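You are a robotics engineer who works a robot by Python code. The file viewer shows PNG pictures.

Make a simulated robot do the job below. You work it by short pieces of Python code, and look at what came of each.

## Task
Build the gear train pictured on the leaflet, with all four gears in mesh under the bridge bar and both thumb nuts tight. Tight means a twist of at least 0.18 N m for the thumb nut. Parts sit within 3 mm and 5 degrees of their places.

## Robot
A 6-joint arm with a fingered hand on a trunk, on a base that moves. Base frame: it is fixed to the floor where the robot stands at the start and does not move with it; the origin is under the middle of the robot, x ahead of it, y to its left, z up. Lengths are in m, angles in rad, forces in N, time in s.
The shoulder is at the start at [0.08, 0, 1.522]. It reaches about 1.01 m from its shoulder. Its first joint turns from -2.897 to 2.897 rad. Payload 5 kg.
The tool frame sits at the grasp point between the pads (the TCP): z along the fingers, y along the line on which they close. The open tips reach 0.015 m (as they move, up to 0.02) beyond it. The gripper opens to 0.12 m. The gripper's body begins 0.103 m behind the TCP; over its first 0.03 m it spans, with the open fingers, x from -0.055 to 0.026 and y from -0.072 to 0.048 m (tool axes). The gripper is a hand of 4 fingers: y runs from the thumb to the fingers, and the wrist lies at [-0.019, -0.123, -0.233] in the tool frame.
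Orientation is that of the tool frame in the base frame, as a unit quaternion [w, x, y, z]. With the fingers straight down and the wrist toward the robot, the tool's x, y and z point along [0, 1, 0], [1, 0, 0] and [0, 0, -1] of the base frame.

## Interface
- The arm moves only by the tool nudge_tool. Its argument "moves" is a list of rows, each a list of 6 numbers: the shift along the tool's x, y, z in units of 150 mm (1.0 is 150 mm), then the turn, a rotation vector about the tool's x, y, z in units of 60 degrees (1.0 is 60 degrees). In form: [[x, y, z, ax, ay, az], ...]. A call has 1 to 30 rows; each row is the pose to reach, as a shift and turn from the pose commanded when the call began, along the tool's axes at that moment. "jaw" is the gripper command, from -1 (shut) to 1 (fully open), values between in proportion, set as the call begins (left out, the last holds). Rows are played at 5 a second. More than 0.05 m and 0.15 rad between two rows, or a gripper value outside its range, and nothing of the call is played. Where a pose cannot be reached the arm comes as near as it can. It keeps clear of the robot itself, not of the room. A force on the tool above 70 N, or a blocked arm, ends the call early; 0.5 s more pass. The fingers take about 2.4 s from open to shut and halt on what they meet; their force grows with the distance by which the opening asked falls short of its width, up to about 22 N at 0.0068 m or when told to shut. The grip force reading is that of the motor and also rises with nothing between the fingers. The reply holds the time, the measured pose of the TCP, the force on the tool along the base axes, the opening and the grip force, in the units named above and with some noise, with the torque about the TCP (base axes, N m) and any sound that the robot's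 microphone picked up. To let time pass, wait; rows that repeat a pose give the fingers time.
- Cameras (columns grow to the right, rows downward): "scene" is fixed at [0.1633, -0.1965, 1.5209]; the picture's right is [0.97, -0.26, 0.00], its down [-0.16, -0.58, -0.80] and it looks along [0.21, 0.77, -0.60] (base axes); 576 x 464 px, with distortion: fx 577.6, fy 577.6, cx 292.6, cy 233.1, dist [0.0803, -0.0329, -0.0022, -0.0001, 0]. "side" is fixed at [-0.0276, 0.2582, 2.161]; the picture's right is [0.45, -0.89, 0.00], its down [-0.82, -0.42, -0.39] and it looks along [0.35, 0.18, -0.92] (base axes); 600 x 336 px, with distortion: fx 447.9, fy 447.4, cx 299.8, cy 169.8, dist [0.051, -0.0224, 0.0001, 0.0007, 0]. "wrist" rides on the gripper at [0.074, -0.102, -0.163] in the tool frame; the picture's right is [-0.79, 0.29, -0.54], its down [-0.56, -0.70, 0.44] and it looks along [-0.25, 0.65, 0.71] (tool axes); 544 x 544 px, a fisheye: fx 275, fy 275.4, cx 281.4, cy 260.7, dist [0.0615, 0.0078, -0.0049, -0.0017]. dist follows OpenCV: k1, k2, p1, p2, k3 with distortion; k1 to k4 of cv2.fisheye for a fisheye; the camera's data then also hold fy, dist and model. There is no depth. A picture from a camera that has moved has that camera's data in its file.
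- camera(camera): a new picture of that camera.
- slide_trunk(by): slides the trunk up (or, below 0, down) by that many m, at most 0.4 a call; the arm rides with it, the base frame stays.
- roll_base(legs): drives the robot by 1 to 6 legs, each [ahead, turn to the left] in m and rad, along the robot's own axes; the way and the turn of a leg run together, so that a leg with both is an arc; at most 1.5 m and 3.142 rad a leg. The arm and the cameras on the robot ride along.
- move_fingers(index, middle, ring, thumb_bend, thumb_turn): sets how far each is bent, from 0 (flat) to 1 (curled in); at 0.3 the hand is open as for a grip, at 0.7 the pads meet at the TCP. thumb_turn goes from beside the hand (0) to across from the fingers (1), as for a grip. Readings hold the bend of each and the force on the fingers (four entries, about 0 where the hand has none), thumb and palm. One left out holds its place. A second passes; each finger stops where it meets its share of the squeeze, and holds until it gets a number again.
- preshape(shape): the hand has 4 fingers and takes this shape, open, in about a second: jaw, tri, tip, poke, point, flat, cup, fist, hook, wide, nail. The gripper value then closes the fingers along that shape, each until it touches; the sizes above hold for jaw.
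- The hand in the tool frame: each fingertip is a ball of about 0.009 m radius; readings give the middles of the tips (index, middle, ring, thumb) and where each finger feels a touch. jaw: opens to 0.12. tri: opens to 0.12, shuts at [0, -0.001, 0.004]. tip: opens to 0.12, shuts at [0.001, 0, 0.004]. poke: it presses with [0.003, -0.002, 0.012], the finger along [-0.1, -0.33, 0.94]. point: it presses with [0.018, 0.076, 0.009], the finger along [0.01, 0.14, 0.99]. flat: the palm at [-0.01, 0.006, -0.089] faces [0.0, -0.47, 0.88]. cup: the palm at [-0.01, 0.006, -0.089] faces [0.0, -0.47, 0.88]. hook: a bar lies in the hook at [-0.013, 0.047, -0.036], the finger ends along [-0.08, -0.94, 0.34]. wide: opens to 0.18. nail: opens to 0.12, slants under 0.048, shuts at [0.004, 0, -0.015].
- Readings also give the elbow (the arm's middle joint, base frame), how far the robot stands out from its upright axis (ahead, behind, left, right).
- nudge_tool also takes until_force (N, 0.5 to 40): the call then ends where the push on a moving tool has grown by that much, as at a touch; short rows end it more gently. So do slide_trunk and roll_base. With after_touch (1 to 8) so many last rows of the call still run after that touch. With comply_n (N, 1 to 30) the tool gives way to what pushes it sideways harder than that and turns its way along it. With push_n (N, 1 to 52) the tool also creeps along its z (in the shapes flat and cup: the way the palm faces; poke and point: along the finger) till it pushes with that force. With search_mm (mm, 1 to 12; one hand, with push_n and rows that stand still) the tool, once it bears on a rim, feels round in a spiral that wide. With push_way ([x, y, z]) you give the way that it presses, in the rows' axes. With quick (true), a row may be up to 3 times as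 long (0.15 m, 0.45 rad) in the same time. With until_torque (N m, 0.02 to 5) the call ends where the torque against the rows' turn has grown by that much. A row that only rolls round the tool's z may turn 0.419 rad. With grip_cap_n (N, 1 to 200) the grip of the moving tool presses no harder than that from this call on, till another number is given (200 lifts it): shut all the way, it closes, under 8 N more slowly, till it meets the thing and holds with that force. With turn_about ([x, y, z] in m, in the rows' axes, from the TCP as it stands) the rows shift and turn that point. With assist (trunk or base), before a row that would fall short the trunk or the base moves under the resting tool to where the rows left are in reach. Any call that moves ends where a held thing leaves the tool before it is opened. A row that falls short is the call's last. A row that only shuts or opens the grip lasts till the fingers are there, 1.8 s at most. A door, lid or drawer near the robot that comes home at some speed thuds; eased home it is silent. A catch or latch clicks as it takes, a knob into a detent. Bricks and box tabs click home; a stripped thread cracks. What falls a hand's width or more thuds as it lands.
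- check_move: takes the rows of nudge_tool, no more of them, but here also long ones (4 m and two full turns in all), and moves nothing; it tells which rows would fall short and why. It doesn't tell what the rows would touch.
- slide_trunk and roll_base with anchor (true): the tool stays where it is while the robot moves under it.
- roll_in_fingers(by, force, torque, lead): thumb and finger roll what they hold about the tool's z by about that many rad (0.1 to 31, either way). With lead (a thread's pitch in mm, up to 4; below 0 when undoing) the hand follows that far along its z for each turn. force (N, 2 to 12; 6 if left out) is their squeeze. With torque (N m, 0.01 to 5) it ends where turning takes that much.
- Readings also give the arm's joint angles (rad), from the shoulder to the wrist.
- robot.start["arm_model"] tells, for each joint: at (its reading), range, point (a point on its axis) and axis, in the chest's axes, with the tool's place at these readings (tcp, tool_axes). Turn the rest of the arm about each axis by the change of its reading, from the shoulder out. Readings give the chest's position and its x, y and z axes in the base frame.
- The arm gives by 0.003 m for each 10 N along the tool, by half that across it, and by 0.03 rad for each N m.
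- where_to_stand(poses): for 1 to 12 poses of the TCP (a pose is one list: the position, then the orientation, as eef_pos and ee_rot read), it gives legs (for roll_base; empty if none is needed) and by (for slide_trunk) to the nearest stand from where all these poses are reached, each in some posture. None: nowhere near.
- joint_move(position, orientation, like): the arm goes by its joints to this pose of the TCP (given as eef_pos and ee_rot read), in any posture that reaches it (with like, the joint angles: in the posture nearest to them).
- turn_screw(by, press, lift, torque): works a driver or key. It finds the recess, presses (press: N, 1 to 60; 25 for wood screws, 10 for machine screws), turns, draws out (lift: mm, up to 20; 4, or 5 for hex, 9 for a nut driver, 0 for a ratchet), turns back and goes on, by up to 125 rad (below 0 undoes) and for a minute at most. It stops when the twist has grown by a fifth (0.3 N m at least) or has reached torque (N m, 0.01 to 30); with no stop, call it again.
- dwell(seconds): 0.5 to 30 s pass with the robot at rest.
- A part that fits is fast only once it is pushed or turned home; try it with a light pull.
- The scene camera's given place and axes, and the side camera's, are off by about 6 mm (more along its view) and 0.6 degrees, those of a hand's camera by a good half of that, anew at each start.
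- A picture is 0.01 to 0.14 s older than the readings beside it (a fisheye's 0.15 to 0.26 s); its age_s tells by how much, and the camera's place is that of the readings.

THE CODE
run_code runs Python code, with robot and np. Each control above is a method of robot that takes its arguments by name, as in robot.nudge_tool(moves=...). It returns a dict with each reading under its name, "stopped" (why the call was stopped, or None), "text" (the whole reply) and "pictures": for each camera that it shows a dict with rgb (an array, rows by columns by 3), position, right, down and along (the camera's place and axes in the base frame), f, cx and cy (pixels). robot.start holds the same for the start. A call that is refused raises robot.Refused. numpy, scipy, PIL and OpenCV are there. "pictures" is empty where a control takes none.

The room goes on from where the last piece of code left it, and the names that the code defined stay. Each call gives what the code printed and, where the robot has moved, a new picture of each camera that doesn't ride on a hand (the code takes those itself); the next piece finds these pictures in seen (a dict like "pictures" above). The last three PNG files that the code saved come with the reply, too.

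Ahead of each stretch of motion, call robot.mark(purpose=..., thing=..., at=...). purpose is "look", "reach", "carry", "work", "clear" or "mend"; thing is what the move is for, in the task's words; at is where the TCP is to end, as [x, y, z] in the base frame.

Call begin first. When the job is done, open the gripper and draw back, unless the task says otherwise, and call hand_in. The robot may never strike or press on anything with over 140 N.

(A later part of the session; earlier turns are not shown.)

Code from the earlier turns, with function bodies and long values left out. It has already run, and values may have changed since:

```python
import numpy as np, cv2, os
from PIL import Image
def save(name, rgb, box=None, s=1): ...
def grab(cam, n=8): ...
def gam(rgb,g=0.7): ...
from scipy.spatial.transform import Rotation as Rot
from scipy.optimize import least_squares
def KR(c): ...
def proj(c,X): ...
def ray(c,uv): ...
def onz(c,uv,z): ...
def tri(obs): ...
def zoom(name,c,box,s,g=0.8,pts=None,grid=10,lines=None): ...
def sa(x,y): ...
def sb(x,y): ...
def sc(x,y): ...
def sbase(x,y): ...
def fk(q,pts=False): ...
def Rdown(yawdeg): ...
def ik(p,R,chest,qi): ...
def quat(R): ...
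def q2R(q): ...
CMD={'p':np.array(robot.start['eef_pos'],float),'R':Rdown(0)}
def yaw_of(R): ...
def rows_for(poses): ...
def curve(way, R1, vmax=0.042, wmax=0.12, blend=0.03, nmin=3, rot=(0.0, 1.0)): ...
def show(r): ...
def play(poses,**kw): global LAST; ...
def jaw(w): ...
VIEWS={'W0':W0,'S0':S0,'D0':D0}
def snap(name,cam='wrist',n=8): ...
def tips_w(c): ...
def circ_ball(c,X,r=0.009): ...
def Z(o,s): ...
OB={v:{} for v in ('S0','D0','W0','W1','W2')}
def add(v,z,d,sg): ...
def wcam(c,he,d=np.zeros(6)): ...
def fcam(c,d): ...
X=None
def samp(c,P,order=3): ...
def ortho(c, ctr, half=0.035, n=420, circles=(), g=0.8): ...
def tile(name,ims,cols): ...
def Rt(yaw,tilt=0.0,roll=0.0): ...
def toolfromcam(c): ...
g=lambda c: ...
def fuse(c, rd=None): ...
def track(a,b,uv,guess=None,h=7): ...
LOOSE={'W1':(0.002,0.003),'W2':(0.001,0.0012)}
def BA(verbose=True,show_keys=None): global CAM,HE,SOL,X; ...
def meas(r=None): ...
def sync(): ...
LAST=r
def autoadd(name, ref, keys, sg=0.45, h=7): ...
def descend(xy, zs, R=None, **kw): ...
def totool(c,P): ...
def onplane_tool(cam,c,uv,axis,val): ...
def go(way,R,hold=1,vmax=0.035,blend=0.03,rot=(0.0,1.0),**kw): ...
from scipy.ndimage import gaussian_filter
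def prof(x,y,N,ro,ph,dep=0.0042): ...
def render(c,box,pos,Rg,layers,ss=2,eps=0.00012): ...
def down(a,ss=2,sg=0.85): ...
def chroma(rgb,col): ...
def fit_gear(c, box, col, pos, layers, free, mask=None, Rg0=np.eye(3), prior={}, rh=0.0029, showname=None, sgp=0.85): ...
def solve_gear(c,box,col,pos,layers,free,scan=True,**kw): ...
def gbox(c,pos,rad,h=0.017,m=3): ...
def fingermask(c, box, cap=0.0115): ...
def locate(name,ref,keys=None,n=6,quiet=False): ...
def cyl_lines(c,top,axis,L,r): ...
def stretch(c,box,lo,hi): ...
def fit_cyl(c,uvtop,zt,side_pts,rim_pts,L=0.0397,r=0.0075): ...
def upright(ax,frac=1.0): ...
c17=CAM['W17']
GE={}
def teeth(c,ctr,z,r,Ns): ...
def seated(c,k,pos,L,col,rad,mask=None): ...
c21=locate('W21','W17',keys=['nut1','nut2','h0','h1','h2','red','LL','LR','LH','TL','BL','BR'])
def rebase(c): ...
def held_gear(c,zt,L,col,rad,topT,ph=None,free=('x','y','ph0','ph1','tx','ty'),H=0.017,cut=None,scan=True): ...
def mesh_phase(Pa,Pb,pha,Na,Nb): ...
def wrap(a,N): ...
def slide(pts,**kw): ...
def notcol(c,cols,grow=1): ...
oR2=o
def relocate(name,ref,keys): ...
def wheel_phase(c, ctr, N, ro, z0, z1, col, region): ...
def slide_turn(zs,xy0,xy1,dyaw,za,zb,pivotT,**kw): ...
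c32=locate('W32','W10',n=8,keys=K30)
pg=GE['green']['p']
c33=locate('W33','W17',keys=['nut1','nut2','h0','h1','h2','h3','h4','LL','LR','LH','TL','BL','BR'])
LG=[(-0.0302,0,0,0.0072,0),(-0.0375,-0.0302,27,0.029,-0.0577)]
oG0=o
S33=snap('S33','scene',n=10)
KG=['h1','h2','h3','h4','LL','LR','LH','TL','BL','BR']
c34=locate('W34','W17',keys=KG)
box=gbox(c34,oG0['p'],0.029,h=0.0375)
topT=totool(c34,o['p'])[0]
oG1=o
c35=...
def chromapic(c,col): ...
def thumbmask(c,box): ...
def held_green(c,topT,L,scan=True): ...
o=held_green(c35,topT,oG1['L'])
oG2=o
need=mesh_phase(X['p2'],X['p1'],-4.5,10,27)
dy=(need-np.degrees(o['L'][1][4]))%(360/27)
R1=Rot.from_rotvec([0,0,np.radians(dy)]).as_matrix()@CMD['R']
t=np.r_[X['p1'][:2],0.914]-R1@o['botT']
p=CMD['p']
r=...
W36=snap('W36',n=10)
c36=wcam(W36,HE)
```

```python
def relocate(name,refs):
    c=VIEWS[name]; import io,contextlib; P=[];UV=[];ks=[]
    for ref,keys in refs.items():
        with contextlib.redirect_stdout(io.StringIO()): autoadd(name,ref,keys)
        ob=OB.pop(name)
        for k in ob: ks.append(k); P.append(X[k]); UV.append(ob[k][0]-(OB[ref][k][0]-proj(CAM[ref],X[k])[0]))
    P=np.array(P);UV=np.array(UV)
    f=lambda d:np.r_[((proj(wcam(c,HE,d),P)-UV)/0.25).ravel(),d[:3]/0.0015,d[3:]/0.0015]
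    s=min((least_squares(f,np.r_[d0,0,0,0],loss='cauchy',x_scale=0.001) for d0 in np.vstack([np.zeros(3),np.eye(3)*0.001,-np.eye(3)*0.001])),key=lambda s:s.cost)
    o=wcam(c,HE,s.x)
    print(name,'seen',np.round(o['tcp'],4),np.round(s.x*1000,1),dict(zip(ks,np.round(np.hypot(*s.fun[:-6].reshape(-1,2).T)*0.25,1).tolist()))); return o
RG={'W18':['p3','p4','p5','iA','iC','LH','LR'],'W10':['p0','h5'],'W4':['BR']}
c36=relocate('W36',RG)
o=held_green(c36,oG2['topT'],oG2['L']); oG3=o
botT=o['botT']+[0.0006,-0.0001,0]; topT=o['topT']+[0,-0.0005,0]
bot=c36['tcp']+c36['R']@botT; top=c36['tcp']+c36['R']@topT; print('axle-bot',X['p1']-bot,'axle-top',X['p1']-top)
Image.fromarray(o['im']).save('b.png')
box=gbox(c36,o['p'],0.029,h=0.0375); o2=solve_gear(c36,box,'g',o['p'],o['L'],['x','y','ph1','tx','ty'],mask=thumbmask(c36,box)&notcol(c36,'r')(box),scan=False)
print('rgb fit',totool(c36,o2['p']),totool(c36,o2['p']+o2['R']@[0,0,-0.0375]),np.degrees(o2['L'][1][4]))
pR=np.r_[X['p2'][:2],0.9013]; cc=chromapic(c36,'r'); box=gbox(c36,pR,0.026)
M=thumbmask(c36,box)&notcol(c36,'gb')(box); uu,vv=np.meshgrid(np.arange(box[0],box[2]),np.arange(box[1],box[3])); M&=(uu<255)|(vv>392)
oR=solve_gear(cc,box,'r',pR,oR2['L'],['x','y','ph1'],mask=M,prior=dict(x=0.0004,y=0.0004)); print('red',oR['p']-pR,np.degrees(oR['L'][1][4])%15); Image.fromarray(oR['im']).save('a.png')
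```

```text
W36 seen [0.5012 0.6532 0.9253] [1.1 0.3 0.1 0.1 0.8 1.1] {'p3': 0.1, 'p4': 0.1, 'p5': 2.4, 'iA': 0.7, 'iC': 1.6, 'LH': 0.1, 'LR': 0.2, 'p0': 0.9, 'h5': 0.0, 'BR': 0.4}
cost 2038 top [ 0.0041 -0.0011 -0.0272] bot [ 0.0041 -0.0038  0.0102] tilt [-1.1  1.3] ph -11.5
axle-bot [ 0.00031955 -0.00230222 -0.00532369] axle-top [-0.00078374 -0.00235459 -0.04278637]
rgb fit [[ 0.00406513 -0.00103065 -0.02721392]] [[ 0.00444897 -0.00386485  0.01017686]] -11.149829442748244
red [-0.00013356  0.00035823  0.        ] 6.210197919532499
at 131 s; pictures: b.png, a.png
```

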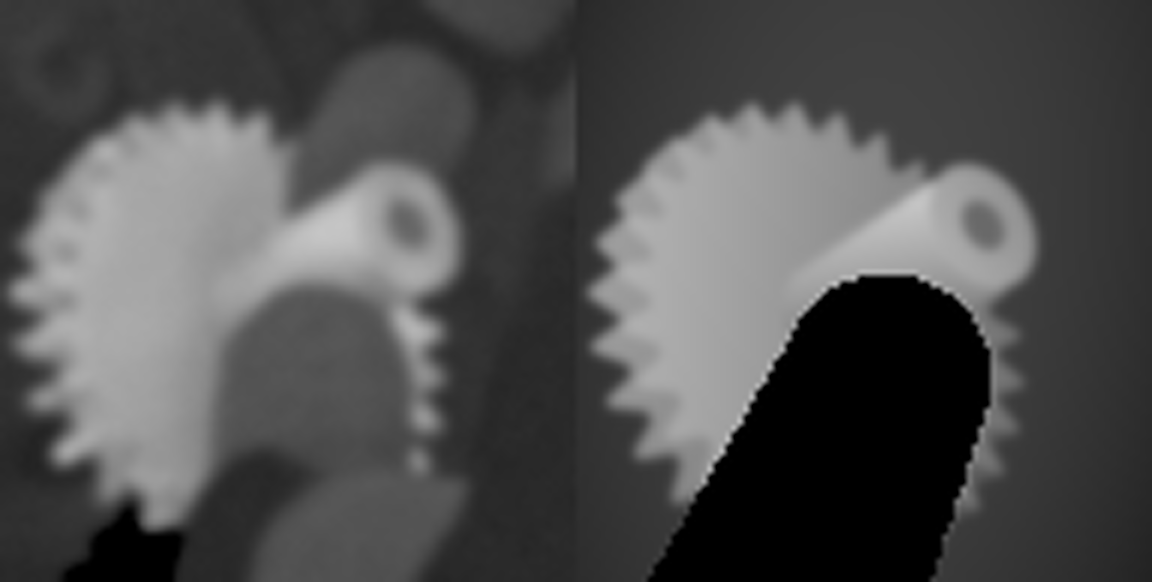

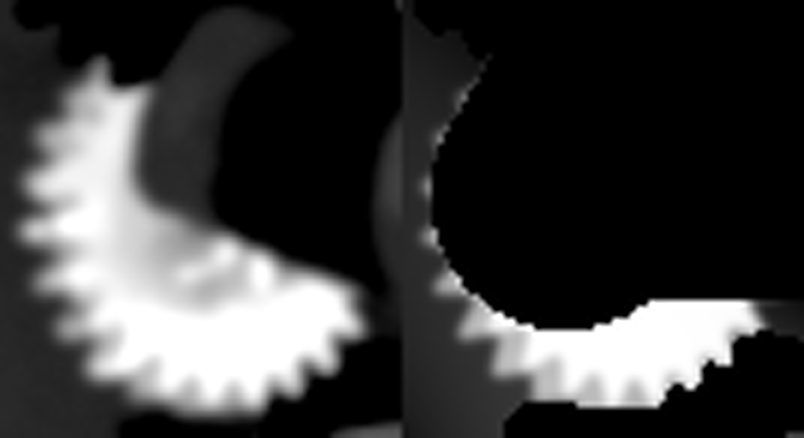

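```python
Rz=Rot.from_rotvec([0,0,np.radians(2.6)]).as_matrix(); Rn=Rz@CMD['R']
pn=CMD['p']+[0.0000,-0.0023,-0.0033]+(CMD['R']@botT-Rn@botT)*[1,1,0]
r=go([pn],Rn,hold=2,vmax=0.004)
W37=snap('W37',n=10); fuse(W37); c37=relocate('W37',RG)
o=held_green(c37,oG3['topT'],oG3['L']); oG4=o
botT=o['botT']+[0.0005,-0.0001,0]; topT=o['topT']+[0,-0.0005,0]
bot=c37['tcp']+c37['R']@botT; top=c37['tcp']+c37['R']@topT; print('axle-bot',X['p1']-bot,'axle-top',X['p1']-top, 'phase',np.degrees(o['L'][1][4])%(360/27))
S37=snap('S37','scene',n=12); cs=fcam(S37,SOL.x[6:12]); ax=(bot-top)/np.linalg.norm(bot-top)
zoom('b.png',cs,(320,160,380,225),16,g=0.6,lines=cyl_lines(cs,bot-ax*0.0074,ax,0.0074,0.029),pts=proj(cs,np.array([X['p1'],X['p2']])))
```

```text
t 132.1 stop: None | pos [0.5013, 0.6501, 0.921] cmd [0.499  0.6498 0.921 ] yaw 54.47 z [ 0.0217  0.035  -0.9991] F [0.0, -0.5, -0.1] T [-0.03, -0.02, 0.02] w 0.0065 gf 8.1 ff [6.8, 0.0, 0.1, 0.0, 6.8, 0.0]
   >> mean force: [0.17, -0.34, -0.28]
   >> touch: [[0.0053, 0.0038, -0.0144], -, -, [0.005, -0.01, -0.0162]]
W37 seen [0.5015 0.6509 0.9218] [ 0.4  0.6  0.1 -0.4  0.8 -0.8] {'p3': 0.3, 'p4': 0.2, 'p5': 3.6, 'iA': 0.6, 'iC': 1.9, 'LH': 0.3, 'LR': 0.3, 'p0': 0.5, 'BR': 0.4}
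cost 2205 top [ 0.0041 -0.0011 -0.0272] bot [ 0.0041 -0.0038  0.0102] tilt [-1.4  1.2] ph -8.6
axle-bot [-0.00014055  0.00036214 -0.00179825] axle-top [-1.08394496e-03  7.10246137e-05 -3.92616658e-02] phase 4.708000948204226
at 132 s; pictures: scene, side, b.png
```

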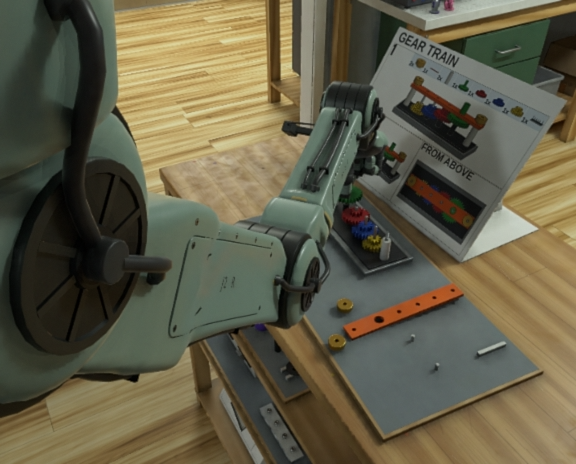

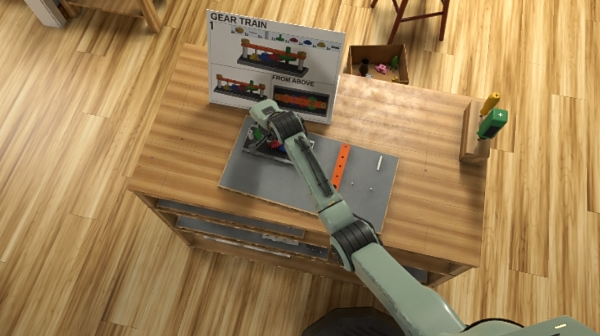

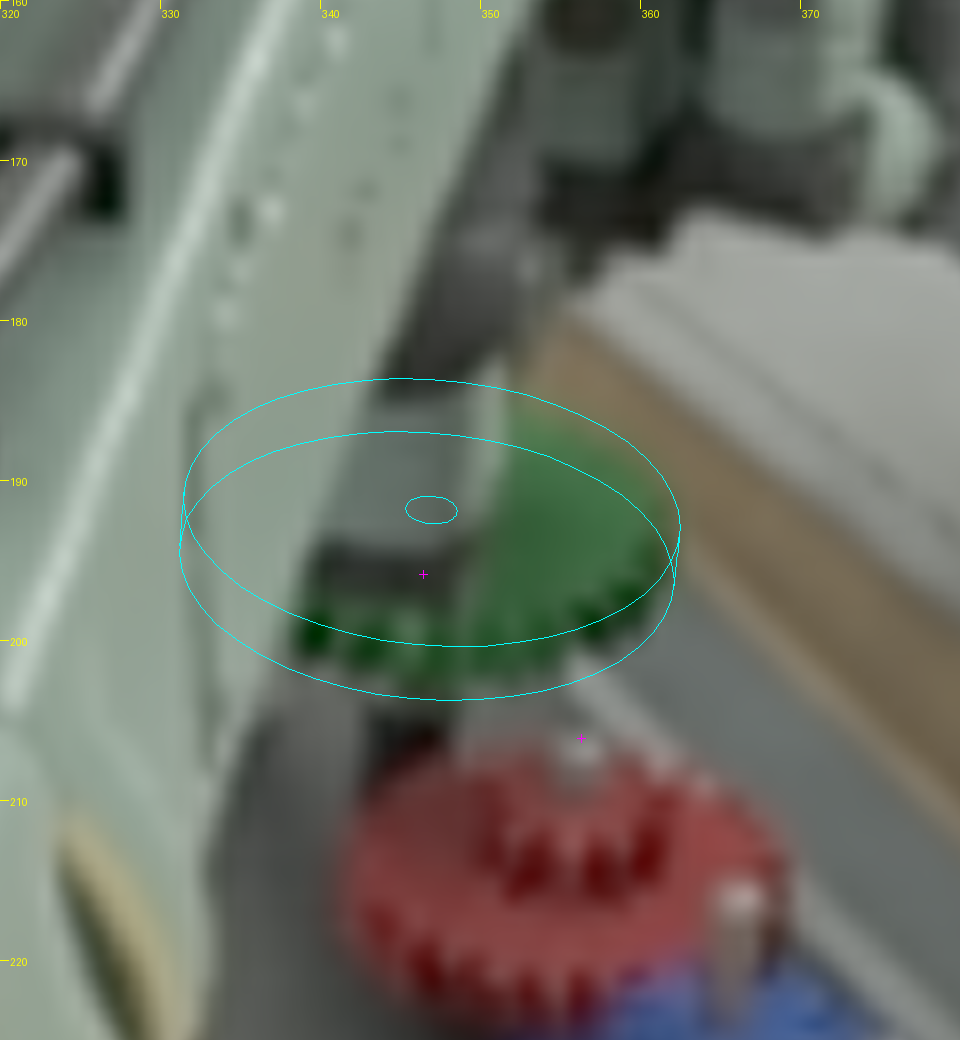

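```python
xy0=CMD['p'][:2]+[-0.0003,0.0002]; xy1=xy0+[-0.0004,-0.0002]
zs_=[0.920,0.9188,0.9176,0.9163,0.9148,0.913,0.9115,0.9103,0.909,0.9075,0.906,0.9048,0.9038,0.9028,0.9018,0.9008,0.8998,0.8988]
r=slide([np.r_[xy0+(xy1-xy0)*np.clip((0.916-z)/0.006,0,1),z] for z in zs_],until_force=3.0); print(r['fingertips'])
W38=snap('W38',n=8); fuse(W38); c38=relocate('W38',RG)
o=held_green(c38,oG4['topT'],oG4['L']); print('bottom',o['bot'],'top',o['p'],'phase',np.degrees(o['L'][1][4])%(360/27))
zoom('a.png',c38,(180,225,370,480),4.5,g=0.7)
S38=snap('S38','scene',n=8); zoom('b.png',S38,(320,160,400,250),12,g=0.6)
```

```text
t 136.2 stop: stopped in row 18: the force on the tool changed by as much as was asked; the commanded pose now lies on the row's line, as far along as the tool got | pos [0.4995, 0.6507, 0.9031] cmd [0.4983 0.6498 0.8988] yaw 54.47 z [ 0.0217  0.035  -0.9991] F [0.0, 0.9, 0.0] T [0.0, 0.0, 0.01] w 0.0076 gf 7.8 ff [8.2, 0.0, 0.0, 0.1, 6.8, 0.0]
   >> touch: [[0.0036, 0.0036, -0.0129], -, -, [0.0038, -0.0109, -0.0163]]
   >> stopped in row 18: the force on the tool changed by as much as was asked; the commanded pose now lies on the row's line, as far along as the tool got
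[[0.0055, 0.0113, -0.0151], [-0.011, -0.0026, -0.0698], [-0.0326, -0.0046, -0.0788], [0.0029, -0.0166, -0.0167]]
W38 seen [0.5013 0.6508 0.9025] [ 1.4 -0.1 -0.7  0.7  1.1 -0.8] {'p3': 3.7, 'p4': 4.6, 'p5': 1.4, 'iA': 0.1, 'iC': 1.4, 'LH': 0.2, 'LR': 0.2, 'p0': 3.9, 'BR': 0.2}
cost 2042 top [ 0.0031 -0.0008 -0.0272] bot [ 0.0043 -0.0034  0.0102] tilt [-0.2  2.8] ph -7.2
bottom [0.49596593 0.65088752 0.89218415] top [0.49777914 0.65099752 0.92964012] phase 6.139502248406882
at 136 s; pictures: scene, side, a.png, b.png
```

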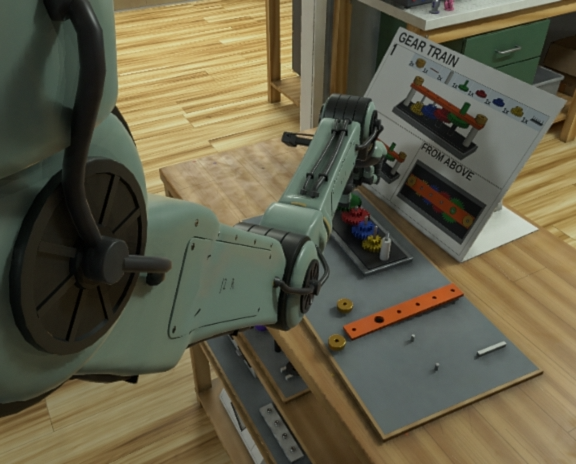

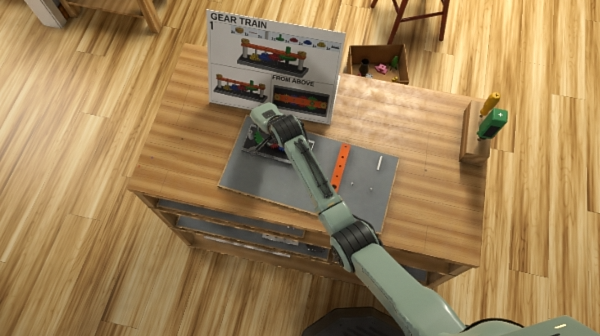

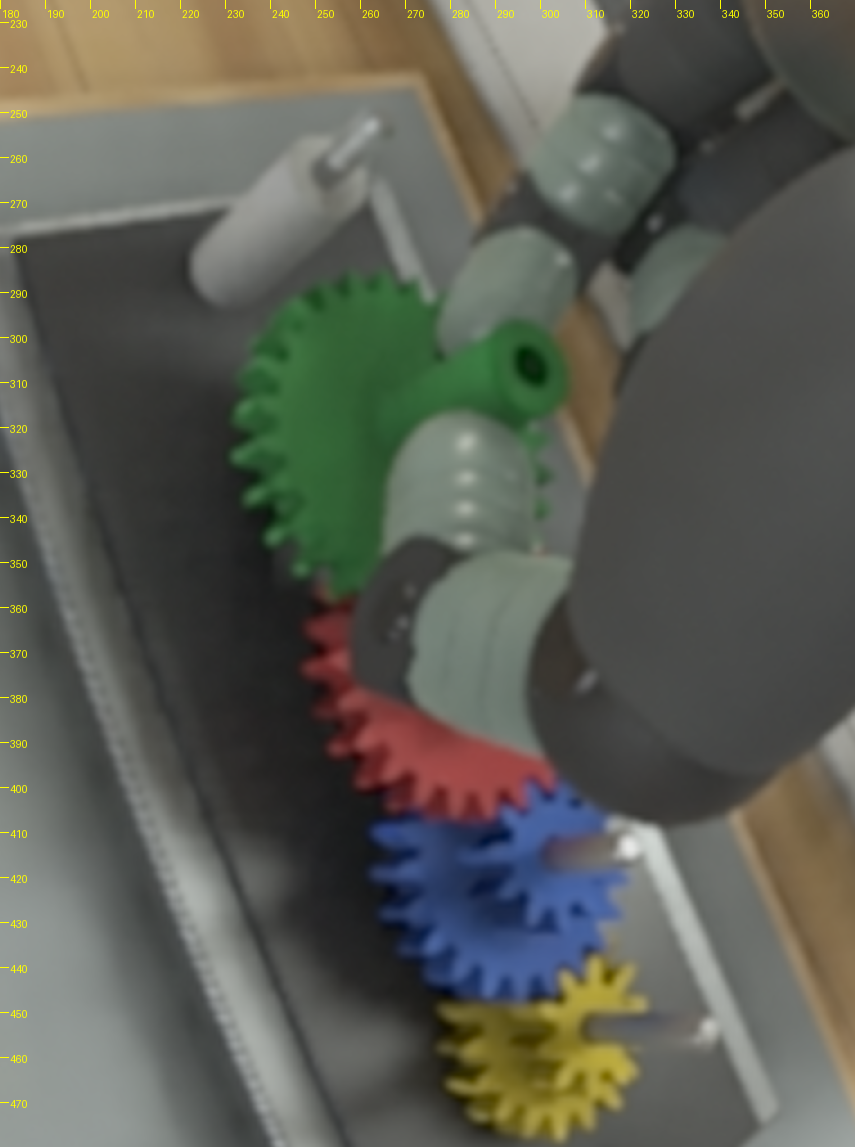

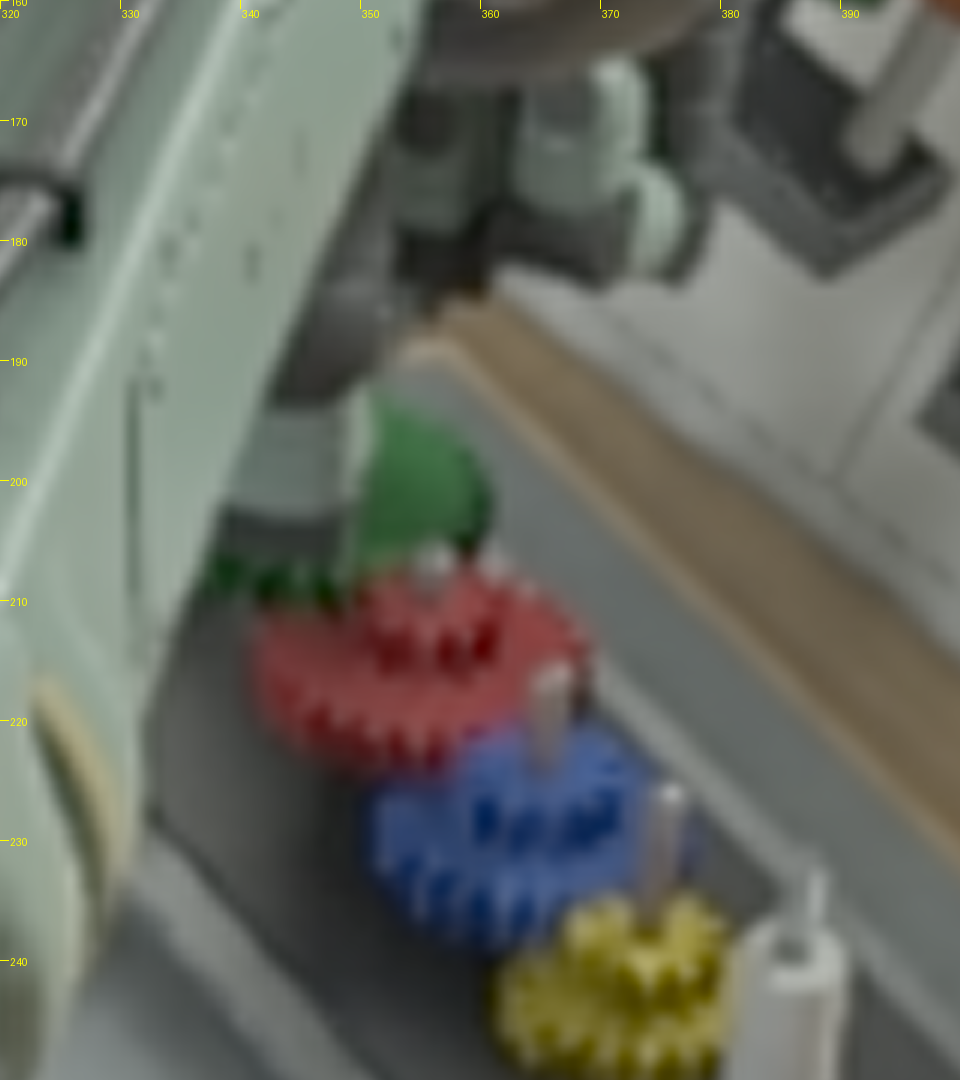

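```python
u=(X['h5']-X['h0']); Lb=np.linalg.norm(u); u/=Lb; v=np.cross([0,0,1.],u); v/=np.linalg.norm(v)
print(Lb,np.degrees(np.arctan2(u[1],u[0])),np.degrees(np.arcsin(u[2])),[round(float((X['h%d'%i]-X['h0'])@u),4) for i in range(6)])
def edge(c,P0,dirn,n=81,span=0.004,width=None):
    t=np.linspace(-span,span,n); I=np.mean([samp(c,P0+w+np.outer(t,dirn)) for w in width],0); ch=I[:,0]-I[:,2]; gq=np.abs(np.gradient(gaussian_filter(ch,2))); i=np.argmax(gq); j=slice(max(i-6,0),i+7); return float((t[j]*gq[j]**2).sum()/(gq[j]**2).sum())
Wv=[v*k for k in np.linspace(-0.008,0.008,7)]; Wu=[u*k for k in np.linspace(-0.008,0.008,7)]
for nm,c in (('W17',c17),('W4',CAM['W4']),('W33',c33),('W10',CAM['W10']),('W21',c21)):
    out=[]
    for P0,dn_,W_,ref in ((X['h0']-u*0.012,-u,Wv,0.012),(X['h5']+u*0.012,u,Wv,0.012),(X['h2']+v*0.014,v,Wu,0.014),(X['h2']-v*0.014,-v,Wu,0.014)):
        uv=proj(c,P0)[0]; out.append(round(ref+edge(c,P0,dn_,width=W_),4) if 10<uv.min() and uv.max()<534 else None)
    print(nm,out)
def strip(c,n=1300):
    s=np.linspace(-0.02,0.205,n); w=np.linspace(0.022,-0.022,int(n*0.044/0.225)); P=X['h0']+s[None,:,None]*u+w[:,None,None]*v
    return np.clip(gam(samp(c,P),0.8),0,255).astype(np.uint8)
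Image.fromarray(np.vstack([strip(c17),strip(c33),strip(CAM['W10']),strip(CAM['W4'])])).save('a.png')
```

```text
0.18479583699198693 10.01817305200237 2.9535921530558884 [0.0, 0.0446, 0.0818, 0.1167, 0.1488, 0.1848]
W17 [0.012, 0.011, 0.0143, 0.0143]
W4 [0.012, 0.0115, 0.0143, 0.014]
W33 [None, 0.0112, 0.0143, 0.0142]
W10 [None, 0.0111, 0.0144, 0.0142]
W21 [0.012, 0.0103, 0.0143, 0.0143]
at 136 s; pictures: a.png
```

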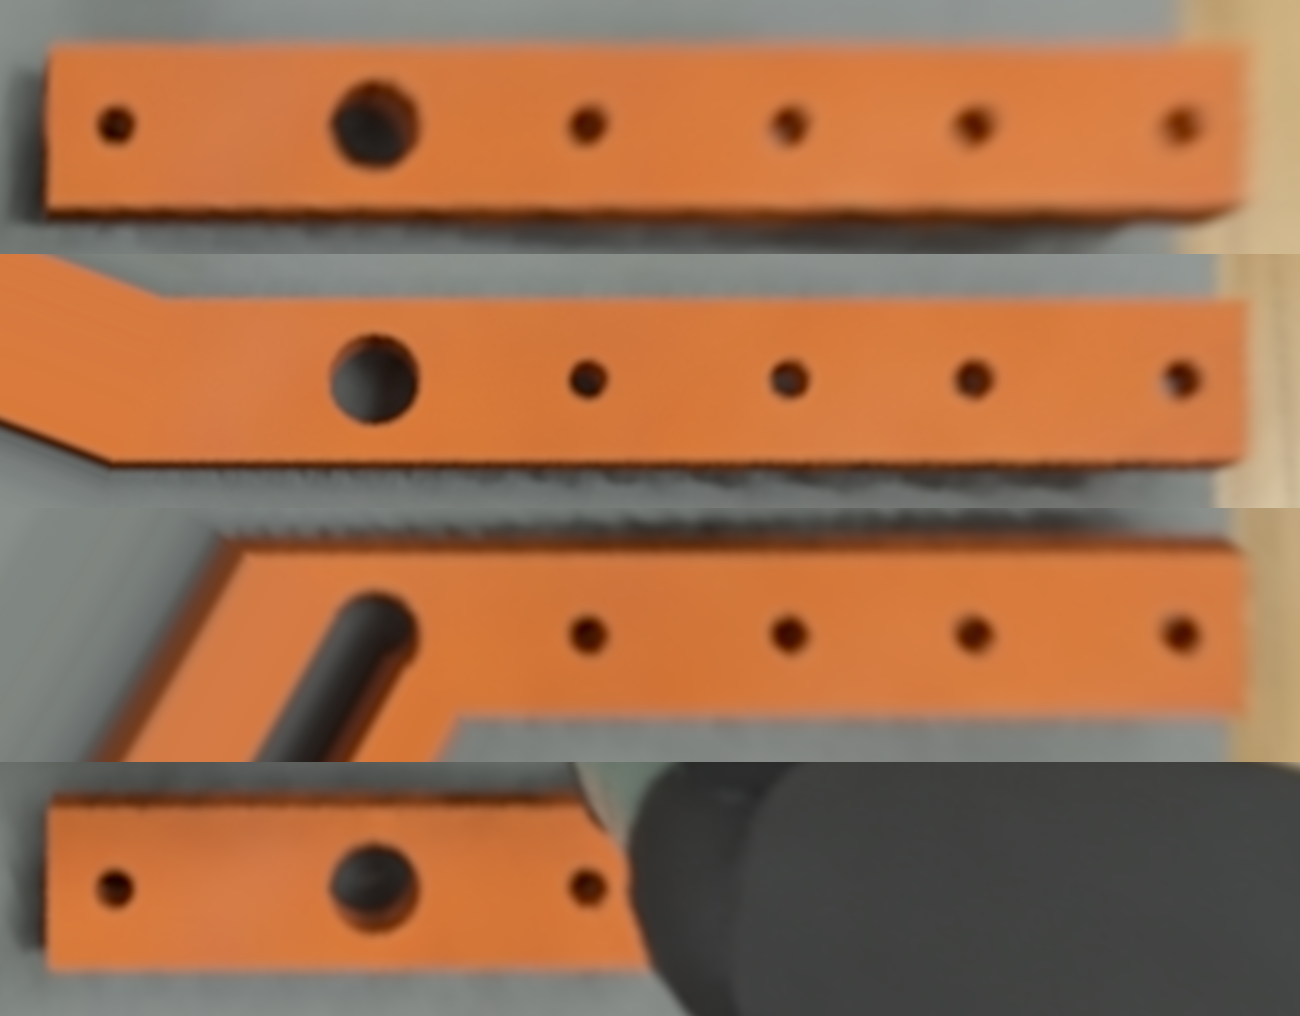

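```python
robot.mark(purpose='clear',thing='green gear',at=[0.500,0.651,0.95])
CMD['p']=np.array([0.4990,0.6500,0.9028])
r=play([(CMD['p'],CMD['R']),(CMD['p']+[0,0,0.0005],CMD['R'])],jaw=jaw(0.038)); print(r['fingertips'])
G=X['h0']+u*0.0929; R1=Rt(100.0,0,-3.0); t=G-R1@np.array([0.0039,-0.0005,-0.016])
robot.mark(purpose='reach',thing='bridge bar',at=list(np.round(t,4)))
p=CMD['p']; way=[(p[0],p[1],0.962),(0.505,0.48,0.955),(t[0],t[1],0.915),(t[0]-0.001,t[1]-0.0004,0.862)]
poses=curve(way,R1,vmax=0.035,blend=0.03,rot=(0.2,0.85)); print(len(poses),robot.check_move(moves=rows_for(poses+[(t,R1)]))['text'])
r=go(way,R1,hold=2,vmax=0.035,blend=0.03,rot=(0.2,0.85)); print(r['fingertips'],t)
W39=snap('W39',n=10); fuse(W39); c39=wcam(W39,HE)
zoom('w.png',c39,(0,0,544,544),2,grid=50,pts=proj(c39,np.array(list(X.values()))))
S39=snap('S39','scene',n=10); zoom('b.png',S39,(320,160,420,280),9,g=0.7)
```

```text
t 137.9 stop: None | pos [0.4996, 0.6503, 0.9035] cmd [0.499  0.65   0.9033] yaw 54.47 z [ 0.0217  0.035  -0.9991] F [0.5, -1.0, 0.2] T [0.02, 0.0, 0.0] w 0.0369 gf 0.0 ff [0.0, 0.0, 0.0, 0.0, 0.0, 0.1]
[[0.0032, 0.0281, -0.0139], [-0.0111, -0.0039, -0.0565], [-0.0329, -0.0087, -0.0667], [0.0028, -0.0291, -0.0165]]
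13 every row is in reach
fingertips at the last pose, as now bent (base frame): [[0.501, 0.419, 0.858], [0.518, 0.39, 0.901], [0.54, 0.389, 0.912], [0.511, 0.363, 0.86]]
t 141.0 stop: None | pos [0.5103, 0.3927, 0.8612] cmd [0.5078 0.3918 0.862 ] yaw 99.87 z [ 0.0453  0.0099 -0.9989] F [-0.3, -0.4, 0.3] T [0.01, -0.01, -0.02] w 0.0369 gf 0.1 ff [0.0, 0.0, 0.1, 0.0, 0.0, 0.0]
   >> mean force: [0.1, 0.24, -0.45]
[[0.0032, 0.0281, -0.0139], [-0.0116, -0.0041, -0.0563], [-0.0335, -0.009, -0.0655], [0.0028, -0.0291, -0.0165]] [0.50877877 0.39216315 0.84475312]
at 141 s; pictures: scene, side, w.png, b.png
```

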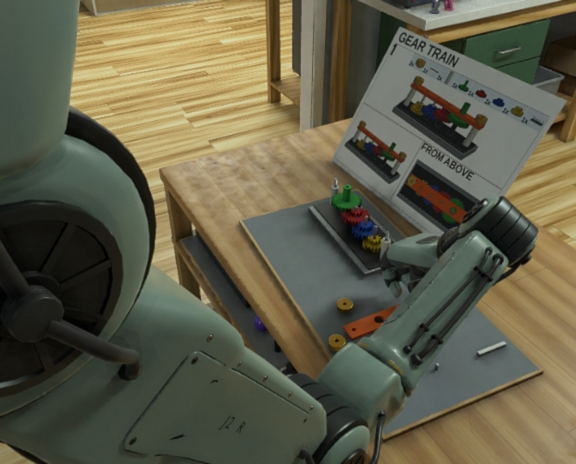

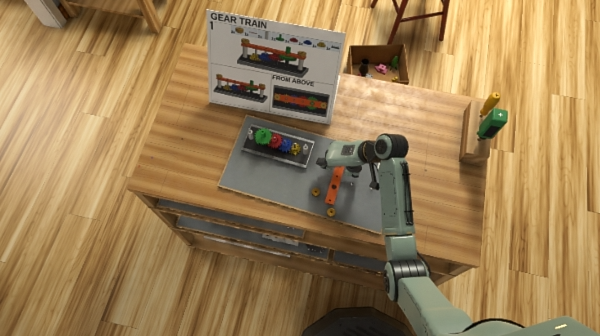

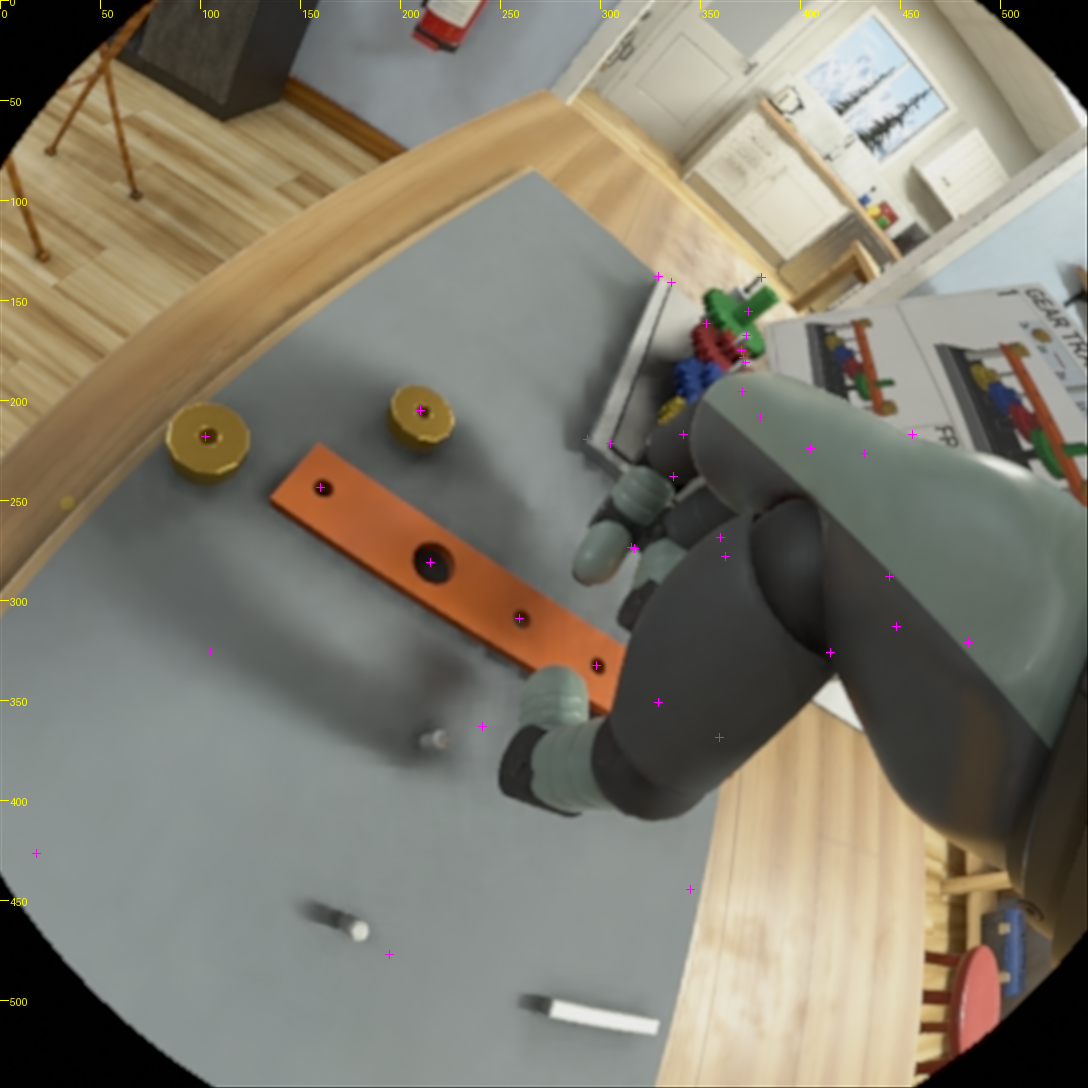

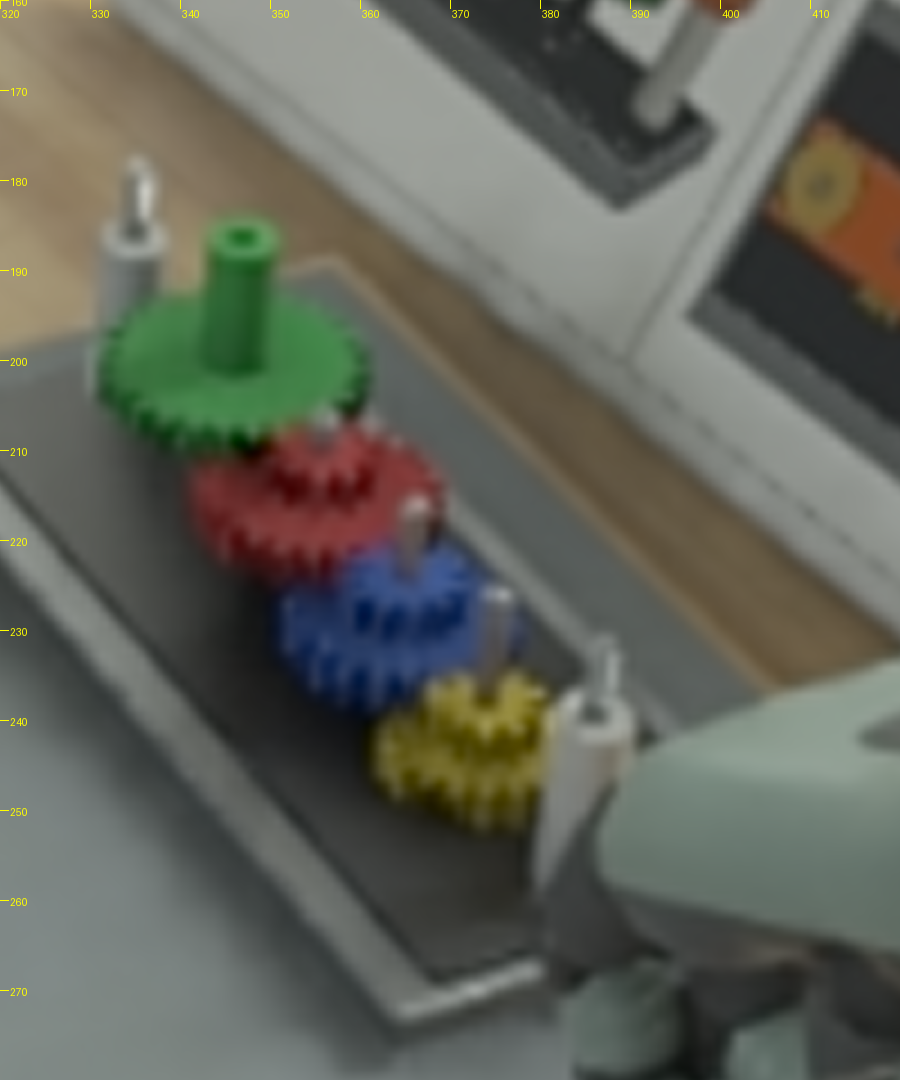

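```python
autoadd('W39','W17',['h0','h2','h3','nut1','nut2'])
zoom('a.png',c39,(80,180,320,400),5,g=0.7,pts=np.array([v_[0] for v_ in OB['W39'].values()]))
LOOSE['W39']=(0.0008,0.001)
BA(False,['h0','h2','h5','nut1','nut2','p0','p1','p5'])
c39=CAM['W39']; u=(X['h5']-X['h0']); u/=np.linalg.norm(u); G=X['h0']+u*0.0929
print('G in tool',totool(c39,G),'bar dir in tool',u@c39['R'],c39['tcp'])
print('peg',totool(c39,np.r_[X['sp1'][:2],0.858]))
```

```text
W39 {'h0': [1.1, 0.2], 'h2': [0.8, 0.0], 'h3': [0.3, 0.6], 'nut1': [0.5, 0.6], 'nut2': [0.8, 0.3]}
cost 76.34980582525782 620 he [-1.6  3.7  2.1  1.2 -0.2 -1.5] sd [0.6 0.6 0.7 1.2 1.4 1.5]
S [-5.9 -0.4 -4.5  7.3 -3.   0.5] D [-2.1 -2.7  4.9  1.9 -1.8 -0.9]
W0 [ 0.  -0.   0.1 -0.2 -0.2 -0.2]
W1 [ 0.1 -0.4  0.7 -0.6  1.2  1.2]
W2 [ 0.3  0.5 -1.8 -0.1  0.6 -0.3]
W4 [-0.1 -0.  -0.1  0.6 -0.7 -0. ]
W7 [-0.6  0.   0.1  0.  -0.2  0.2]
W10 [ 0.6  0.5  0.3  0.1 -0.2  0.3]
W18 [ 0.  -0.6 -0.7 -0.3  0.2  0.2]
W17 [ 0.2 -0.   0.1 -0.4  0.6 -0.8]
W39 [-0.3 -0.1  0.1  0.1 -0.1  0.1]
h0 [0.4129 0.375  0.8558] [0.6 0.6 0.6] {}
h2 [0.4934 0.3892 0.8599] [0.6 0.6 0.6] {}
h5 [0.5947 0.407  0.8652] [0.6 0.6 0.7] {}
iA [0.4469 0.7008 0.8647] [0.6 0.8 0.7] {'W2': [-0.1, -1.0]}
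nut1 [0.4148 0.4256 0.8618] [0.6 0.6 0.6] {}
nut2 [0.3778 0.3548 0.8619] [0.7 0.6 0.6] {}
p0 [0.4882 0.6953 0.9219] [0.6 0.7 0.7] {}
p1 [0.4956 0.6514 0.9096] [0.6 0.7 0.7] {}
p5 [0.5191 0.5132 0.922 ] [0.6 0.6 0.7] {'W0': [1.2, -1.5]}
G in tool [[ 0.00524874 -0.00052027  0.00051401]] bar dir in tool [-9.99990249e-01  3.80666352e-05 -4.41601157e-03] [0.50935406 0.39249528 0.86129552]
peg [[ 0.02622072 -0.05246888  0.00194411]]
at 141 s; pictures: a.png
```

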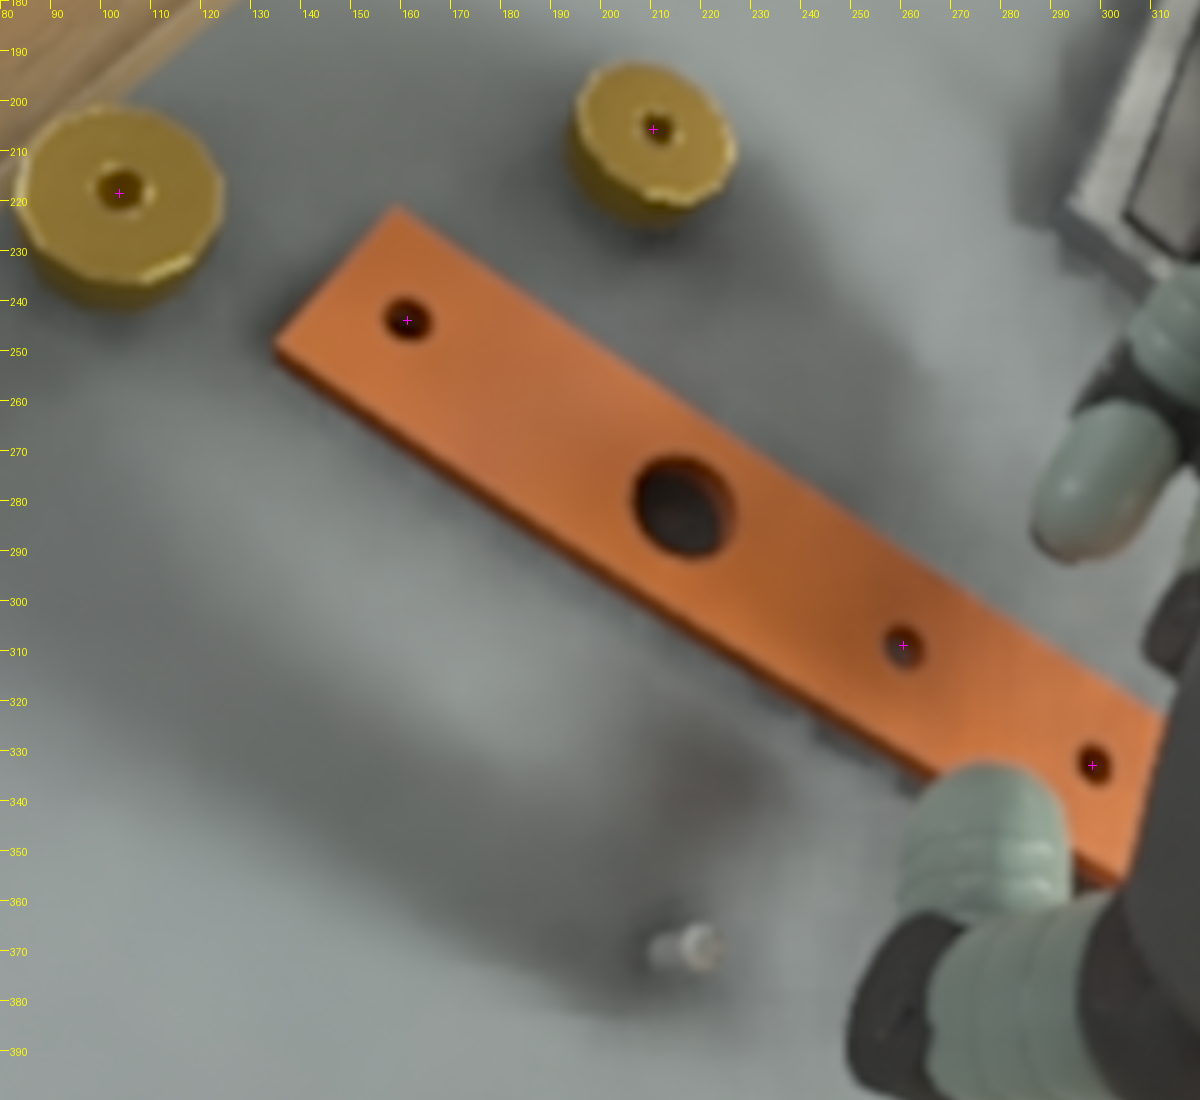

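```python
rebase(c39)
xy=CMD['p'][:2]+[-0.0007,-0.0001]
r=descend(xy,(0.857,0.8525,0.849,0.8472,0.846,0.845,0.844,0.843,0.842,0.841,0.840),until_force=2.0); print(r['fingertips'])
KB={'W39':['h0','h2','nut1','nut2'],'W17':['h1']}
W40=snap('W40',n=8); fuse(W40); c40=relocate('W40',KB)
print('G in tool',totool(c40,G)); T=tips_w(c40); print(T)
zoom('a.png',c40,(200,240,360,420),6,g=0.7,pts=proj(c40,G))
```

```text
t 143.4 stop: stopped in row 10: the force on the tool changed by as much as was asked; the commanded pose now lies on the row's line, as far along as the tool got | pos [0.5096, 0.3929, 0.8436] cmd [0.5079 0.3922 0.84  ] yaw 99.88 z [ 0.0451  0.0119 -0.9989] F [-0.3, -1.1, -0.2] T [0.02, 0.0, 0.01] w 0.0382 gf 0.1 ff [0.3, 0.1, 0.2, 0.0, 0.0, 0.1]
   >> touch: [[0.0074, 0.0243, -0.0048], -, -, -]
   >> stopped in row 10: the force on the tool changed by as much as was asked; the commanded pose now lies on the row's line, as far along as the tool got
[[0.0041, 0.029, -0.0147], [-0.0116, -0.0041, -0.0563], [-0.0335, -0.009, -0.0655], [0.0028, -0.0291, -0.0165]]
W40 seen [0.5085 0.392  0.8441] [-0.5 -0.8  0.2 -0.2 -0.1  0.2] {'h0': 0.1, 'h2': 0.1, 'nut1': 0.1, 'nut2': 0.2, 'h1': 3.1}
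G in tool [[ 0.00350049 -0.00011509 -0.01657781]]
[[0.4987716  0.41967416 0.85874375]
 [0.5179914  0.38927487 0.90092363]
 [0.53995394 0.38811291 0.91114892]
 [0.51000576 0.36265086 0.86037992]]
at 143 s; pictures: scene, side, a.png
```

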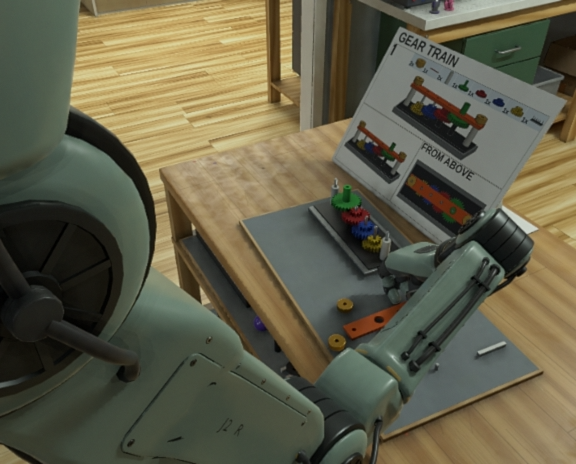

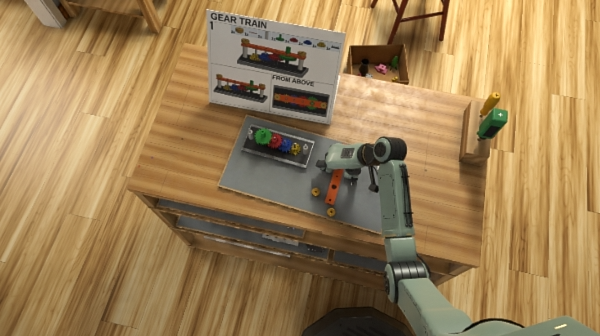

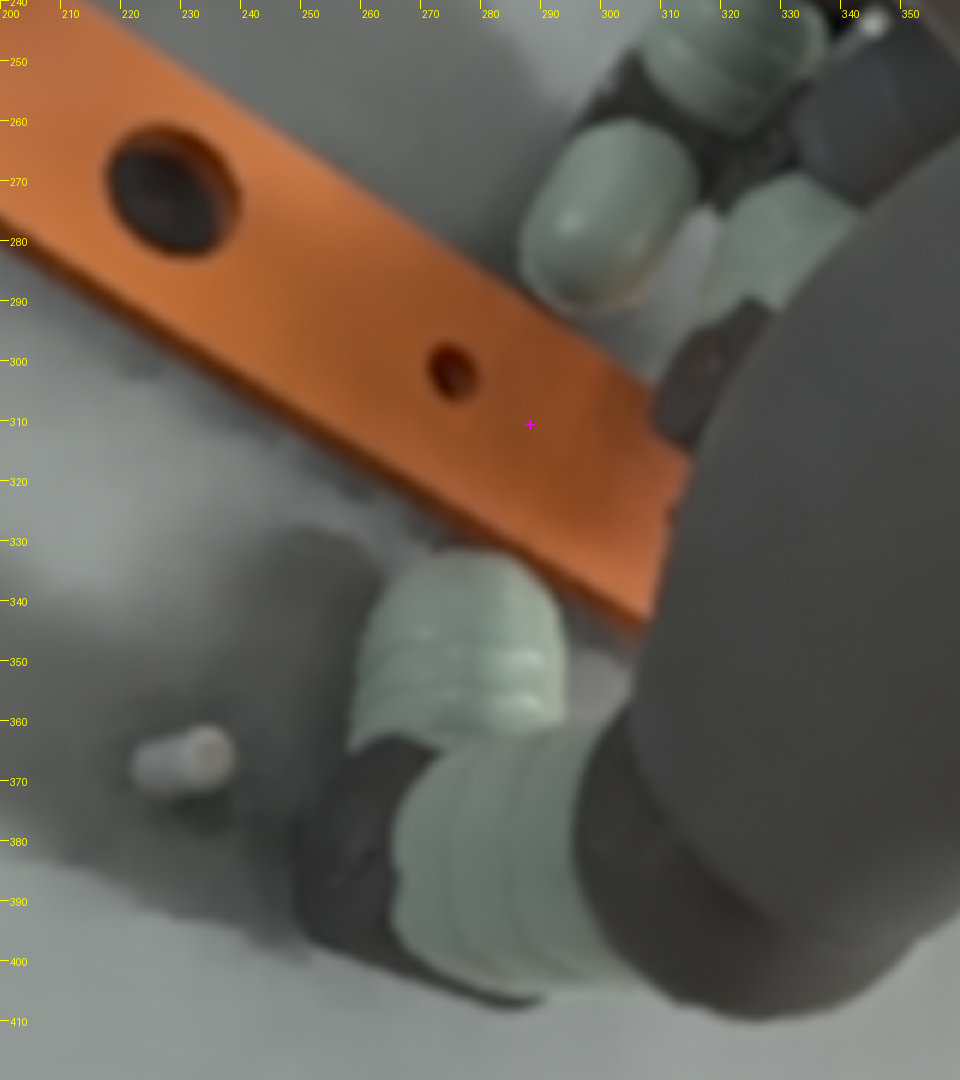

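```python
print(list(VIEWS.keys()))
print({k:v for k,v in LAST.items() if k not in('pictures','text')})
c=snap('Wb0',n=6); fuse(c)
Image.fromarray(np.clip(gam(c['rgb'],0.8),0,255).astype(np.uint8)).resize((1088,1088),Image.LANCZOS).save('a.png')
s=grab('scene',4); Image.fromarray(np.clip(gam(s['rgb'],0.8),0,255).astype(np.uint8)).resize((1152,928),Image.LANCZOS).save('b.png')
```

```text
['W0', 'S0', 'D0', 'W1', 'S1', 'D1', 'W2', 'S2', 'D2', 'W3', 'S3', 'W4', 'W5', 'S5', 'W6', 'S6', 'W7', 'S7', 'W8', 'S8', 'W9', 'S9', 'W10', 'S10', 'W11', 'W12', 'S12', 'W13', 'S13', 'W14', 'W15', 'S15', 'W16', 'W17', 'W18', 'S18', 'W19', 'S19', 'W20', 'W21', 'W22', 'W23', 'W24', 'W25', 'W26', 'S26', 'W27', 'S27', 'W28', 'W29', 'S29', 'W30', 'W31', 'W32', 'S32', 'W33', 'S33', 'W34', 'W35', 'W36', 'W37', 'S37', 'W38', 'S38', 'W39', 'S39', 'W40']
{'stopped': "stopped in row 10: the force on the tool changed by as much as was asked; the commanded pose now lies on the row's line, as far along as the tool got", 'time': 143.4, 'eef_pos': [0.5096, 0.3929, 0.8436], 'ee_rot': [0.023, -0.086, 0.996, 0.004], 'force': [-0.3, -1.1, -0.2], 'torque': [0.02, 0.0, 0.01], 'grip_width': 0.0382, 'grip_force': 0.1, 'shape': 'nail', 'bend': [0.68, 0.93, 0.95, 0.48, 1.0], 'finger forces': [0.3, 0.1, 0.2, 0.0, 0.0, 0.1], 'fingertips': [[0.0041, 0.029, -0.0147], [-0.0116, -0.0041, -0.0563], [-0.0335, -0.009, -0.0655], [0.0028, -0.0291, -0.0165]], 'touch': [[0.0074, 0.0243, -0.0048], None, None, None], 'joint angles': [-0.536, 0.398, 0.0, 1.422, 0.585, -1.525, -1.162], 'elbow': [0.2443, 0.0987, 1.0313], "joints allow a turn about the tool's z of": [3.84, -1.571], 'trunk travel left (down, up)': [-0.671, 0.169], 'robot x, y, heading': [-0.0007, 0.0024, 0.003], 'stands out': [0.594, 0.296, 0.467, 0.338], 'chest position':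 [-0.0006, -0.0009, 1.3914], 'chest axes': [[1.0, 0.0, 0.0], [0.0, 1.0, 0.0], [0.0, 0.0, 1.0]], 'stopped in row 10': "the force on the tool changed by as much as was asked; the commanded pose now lies on the row's line, as far along as the tool got"}
at 143 s; pictures: a.png, b.png
```

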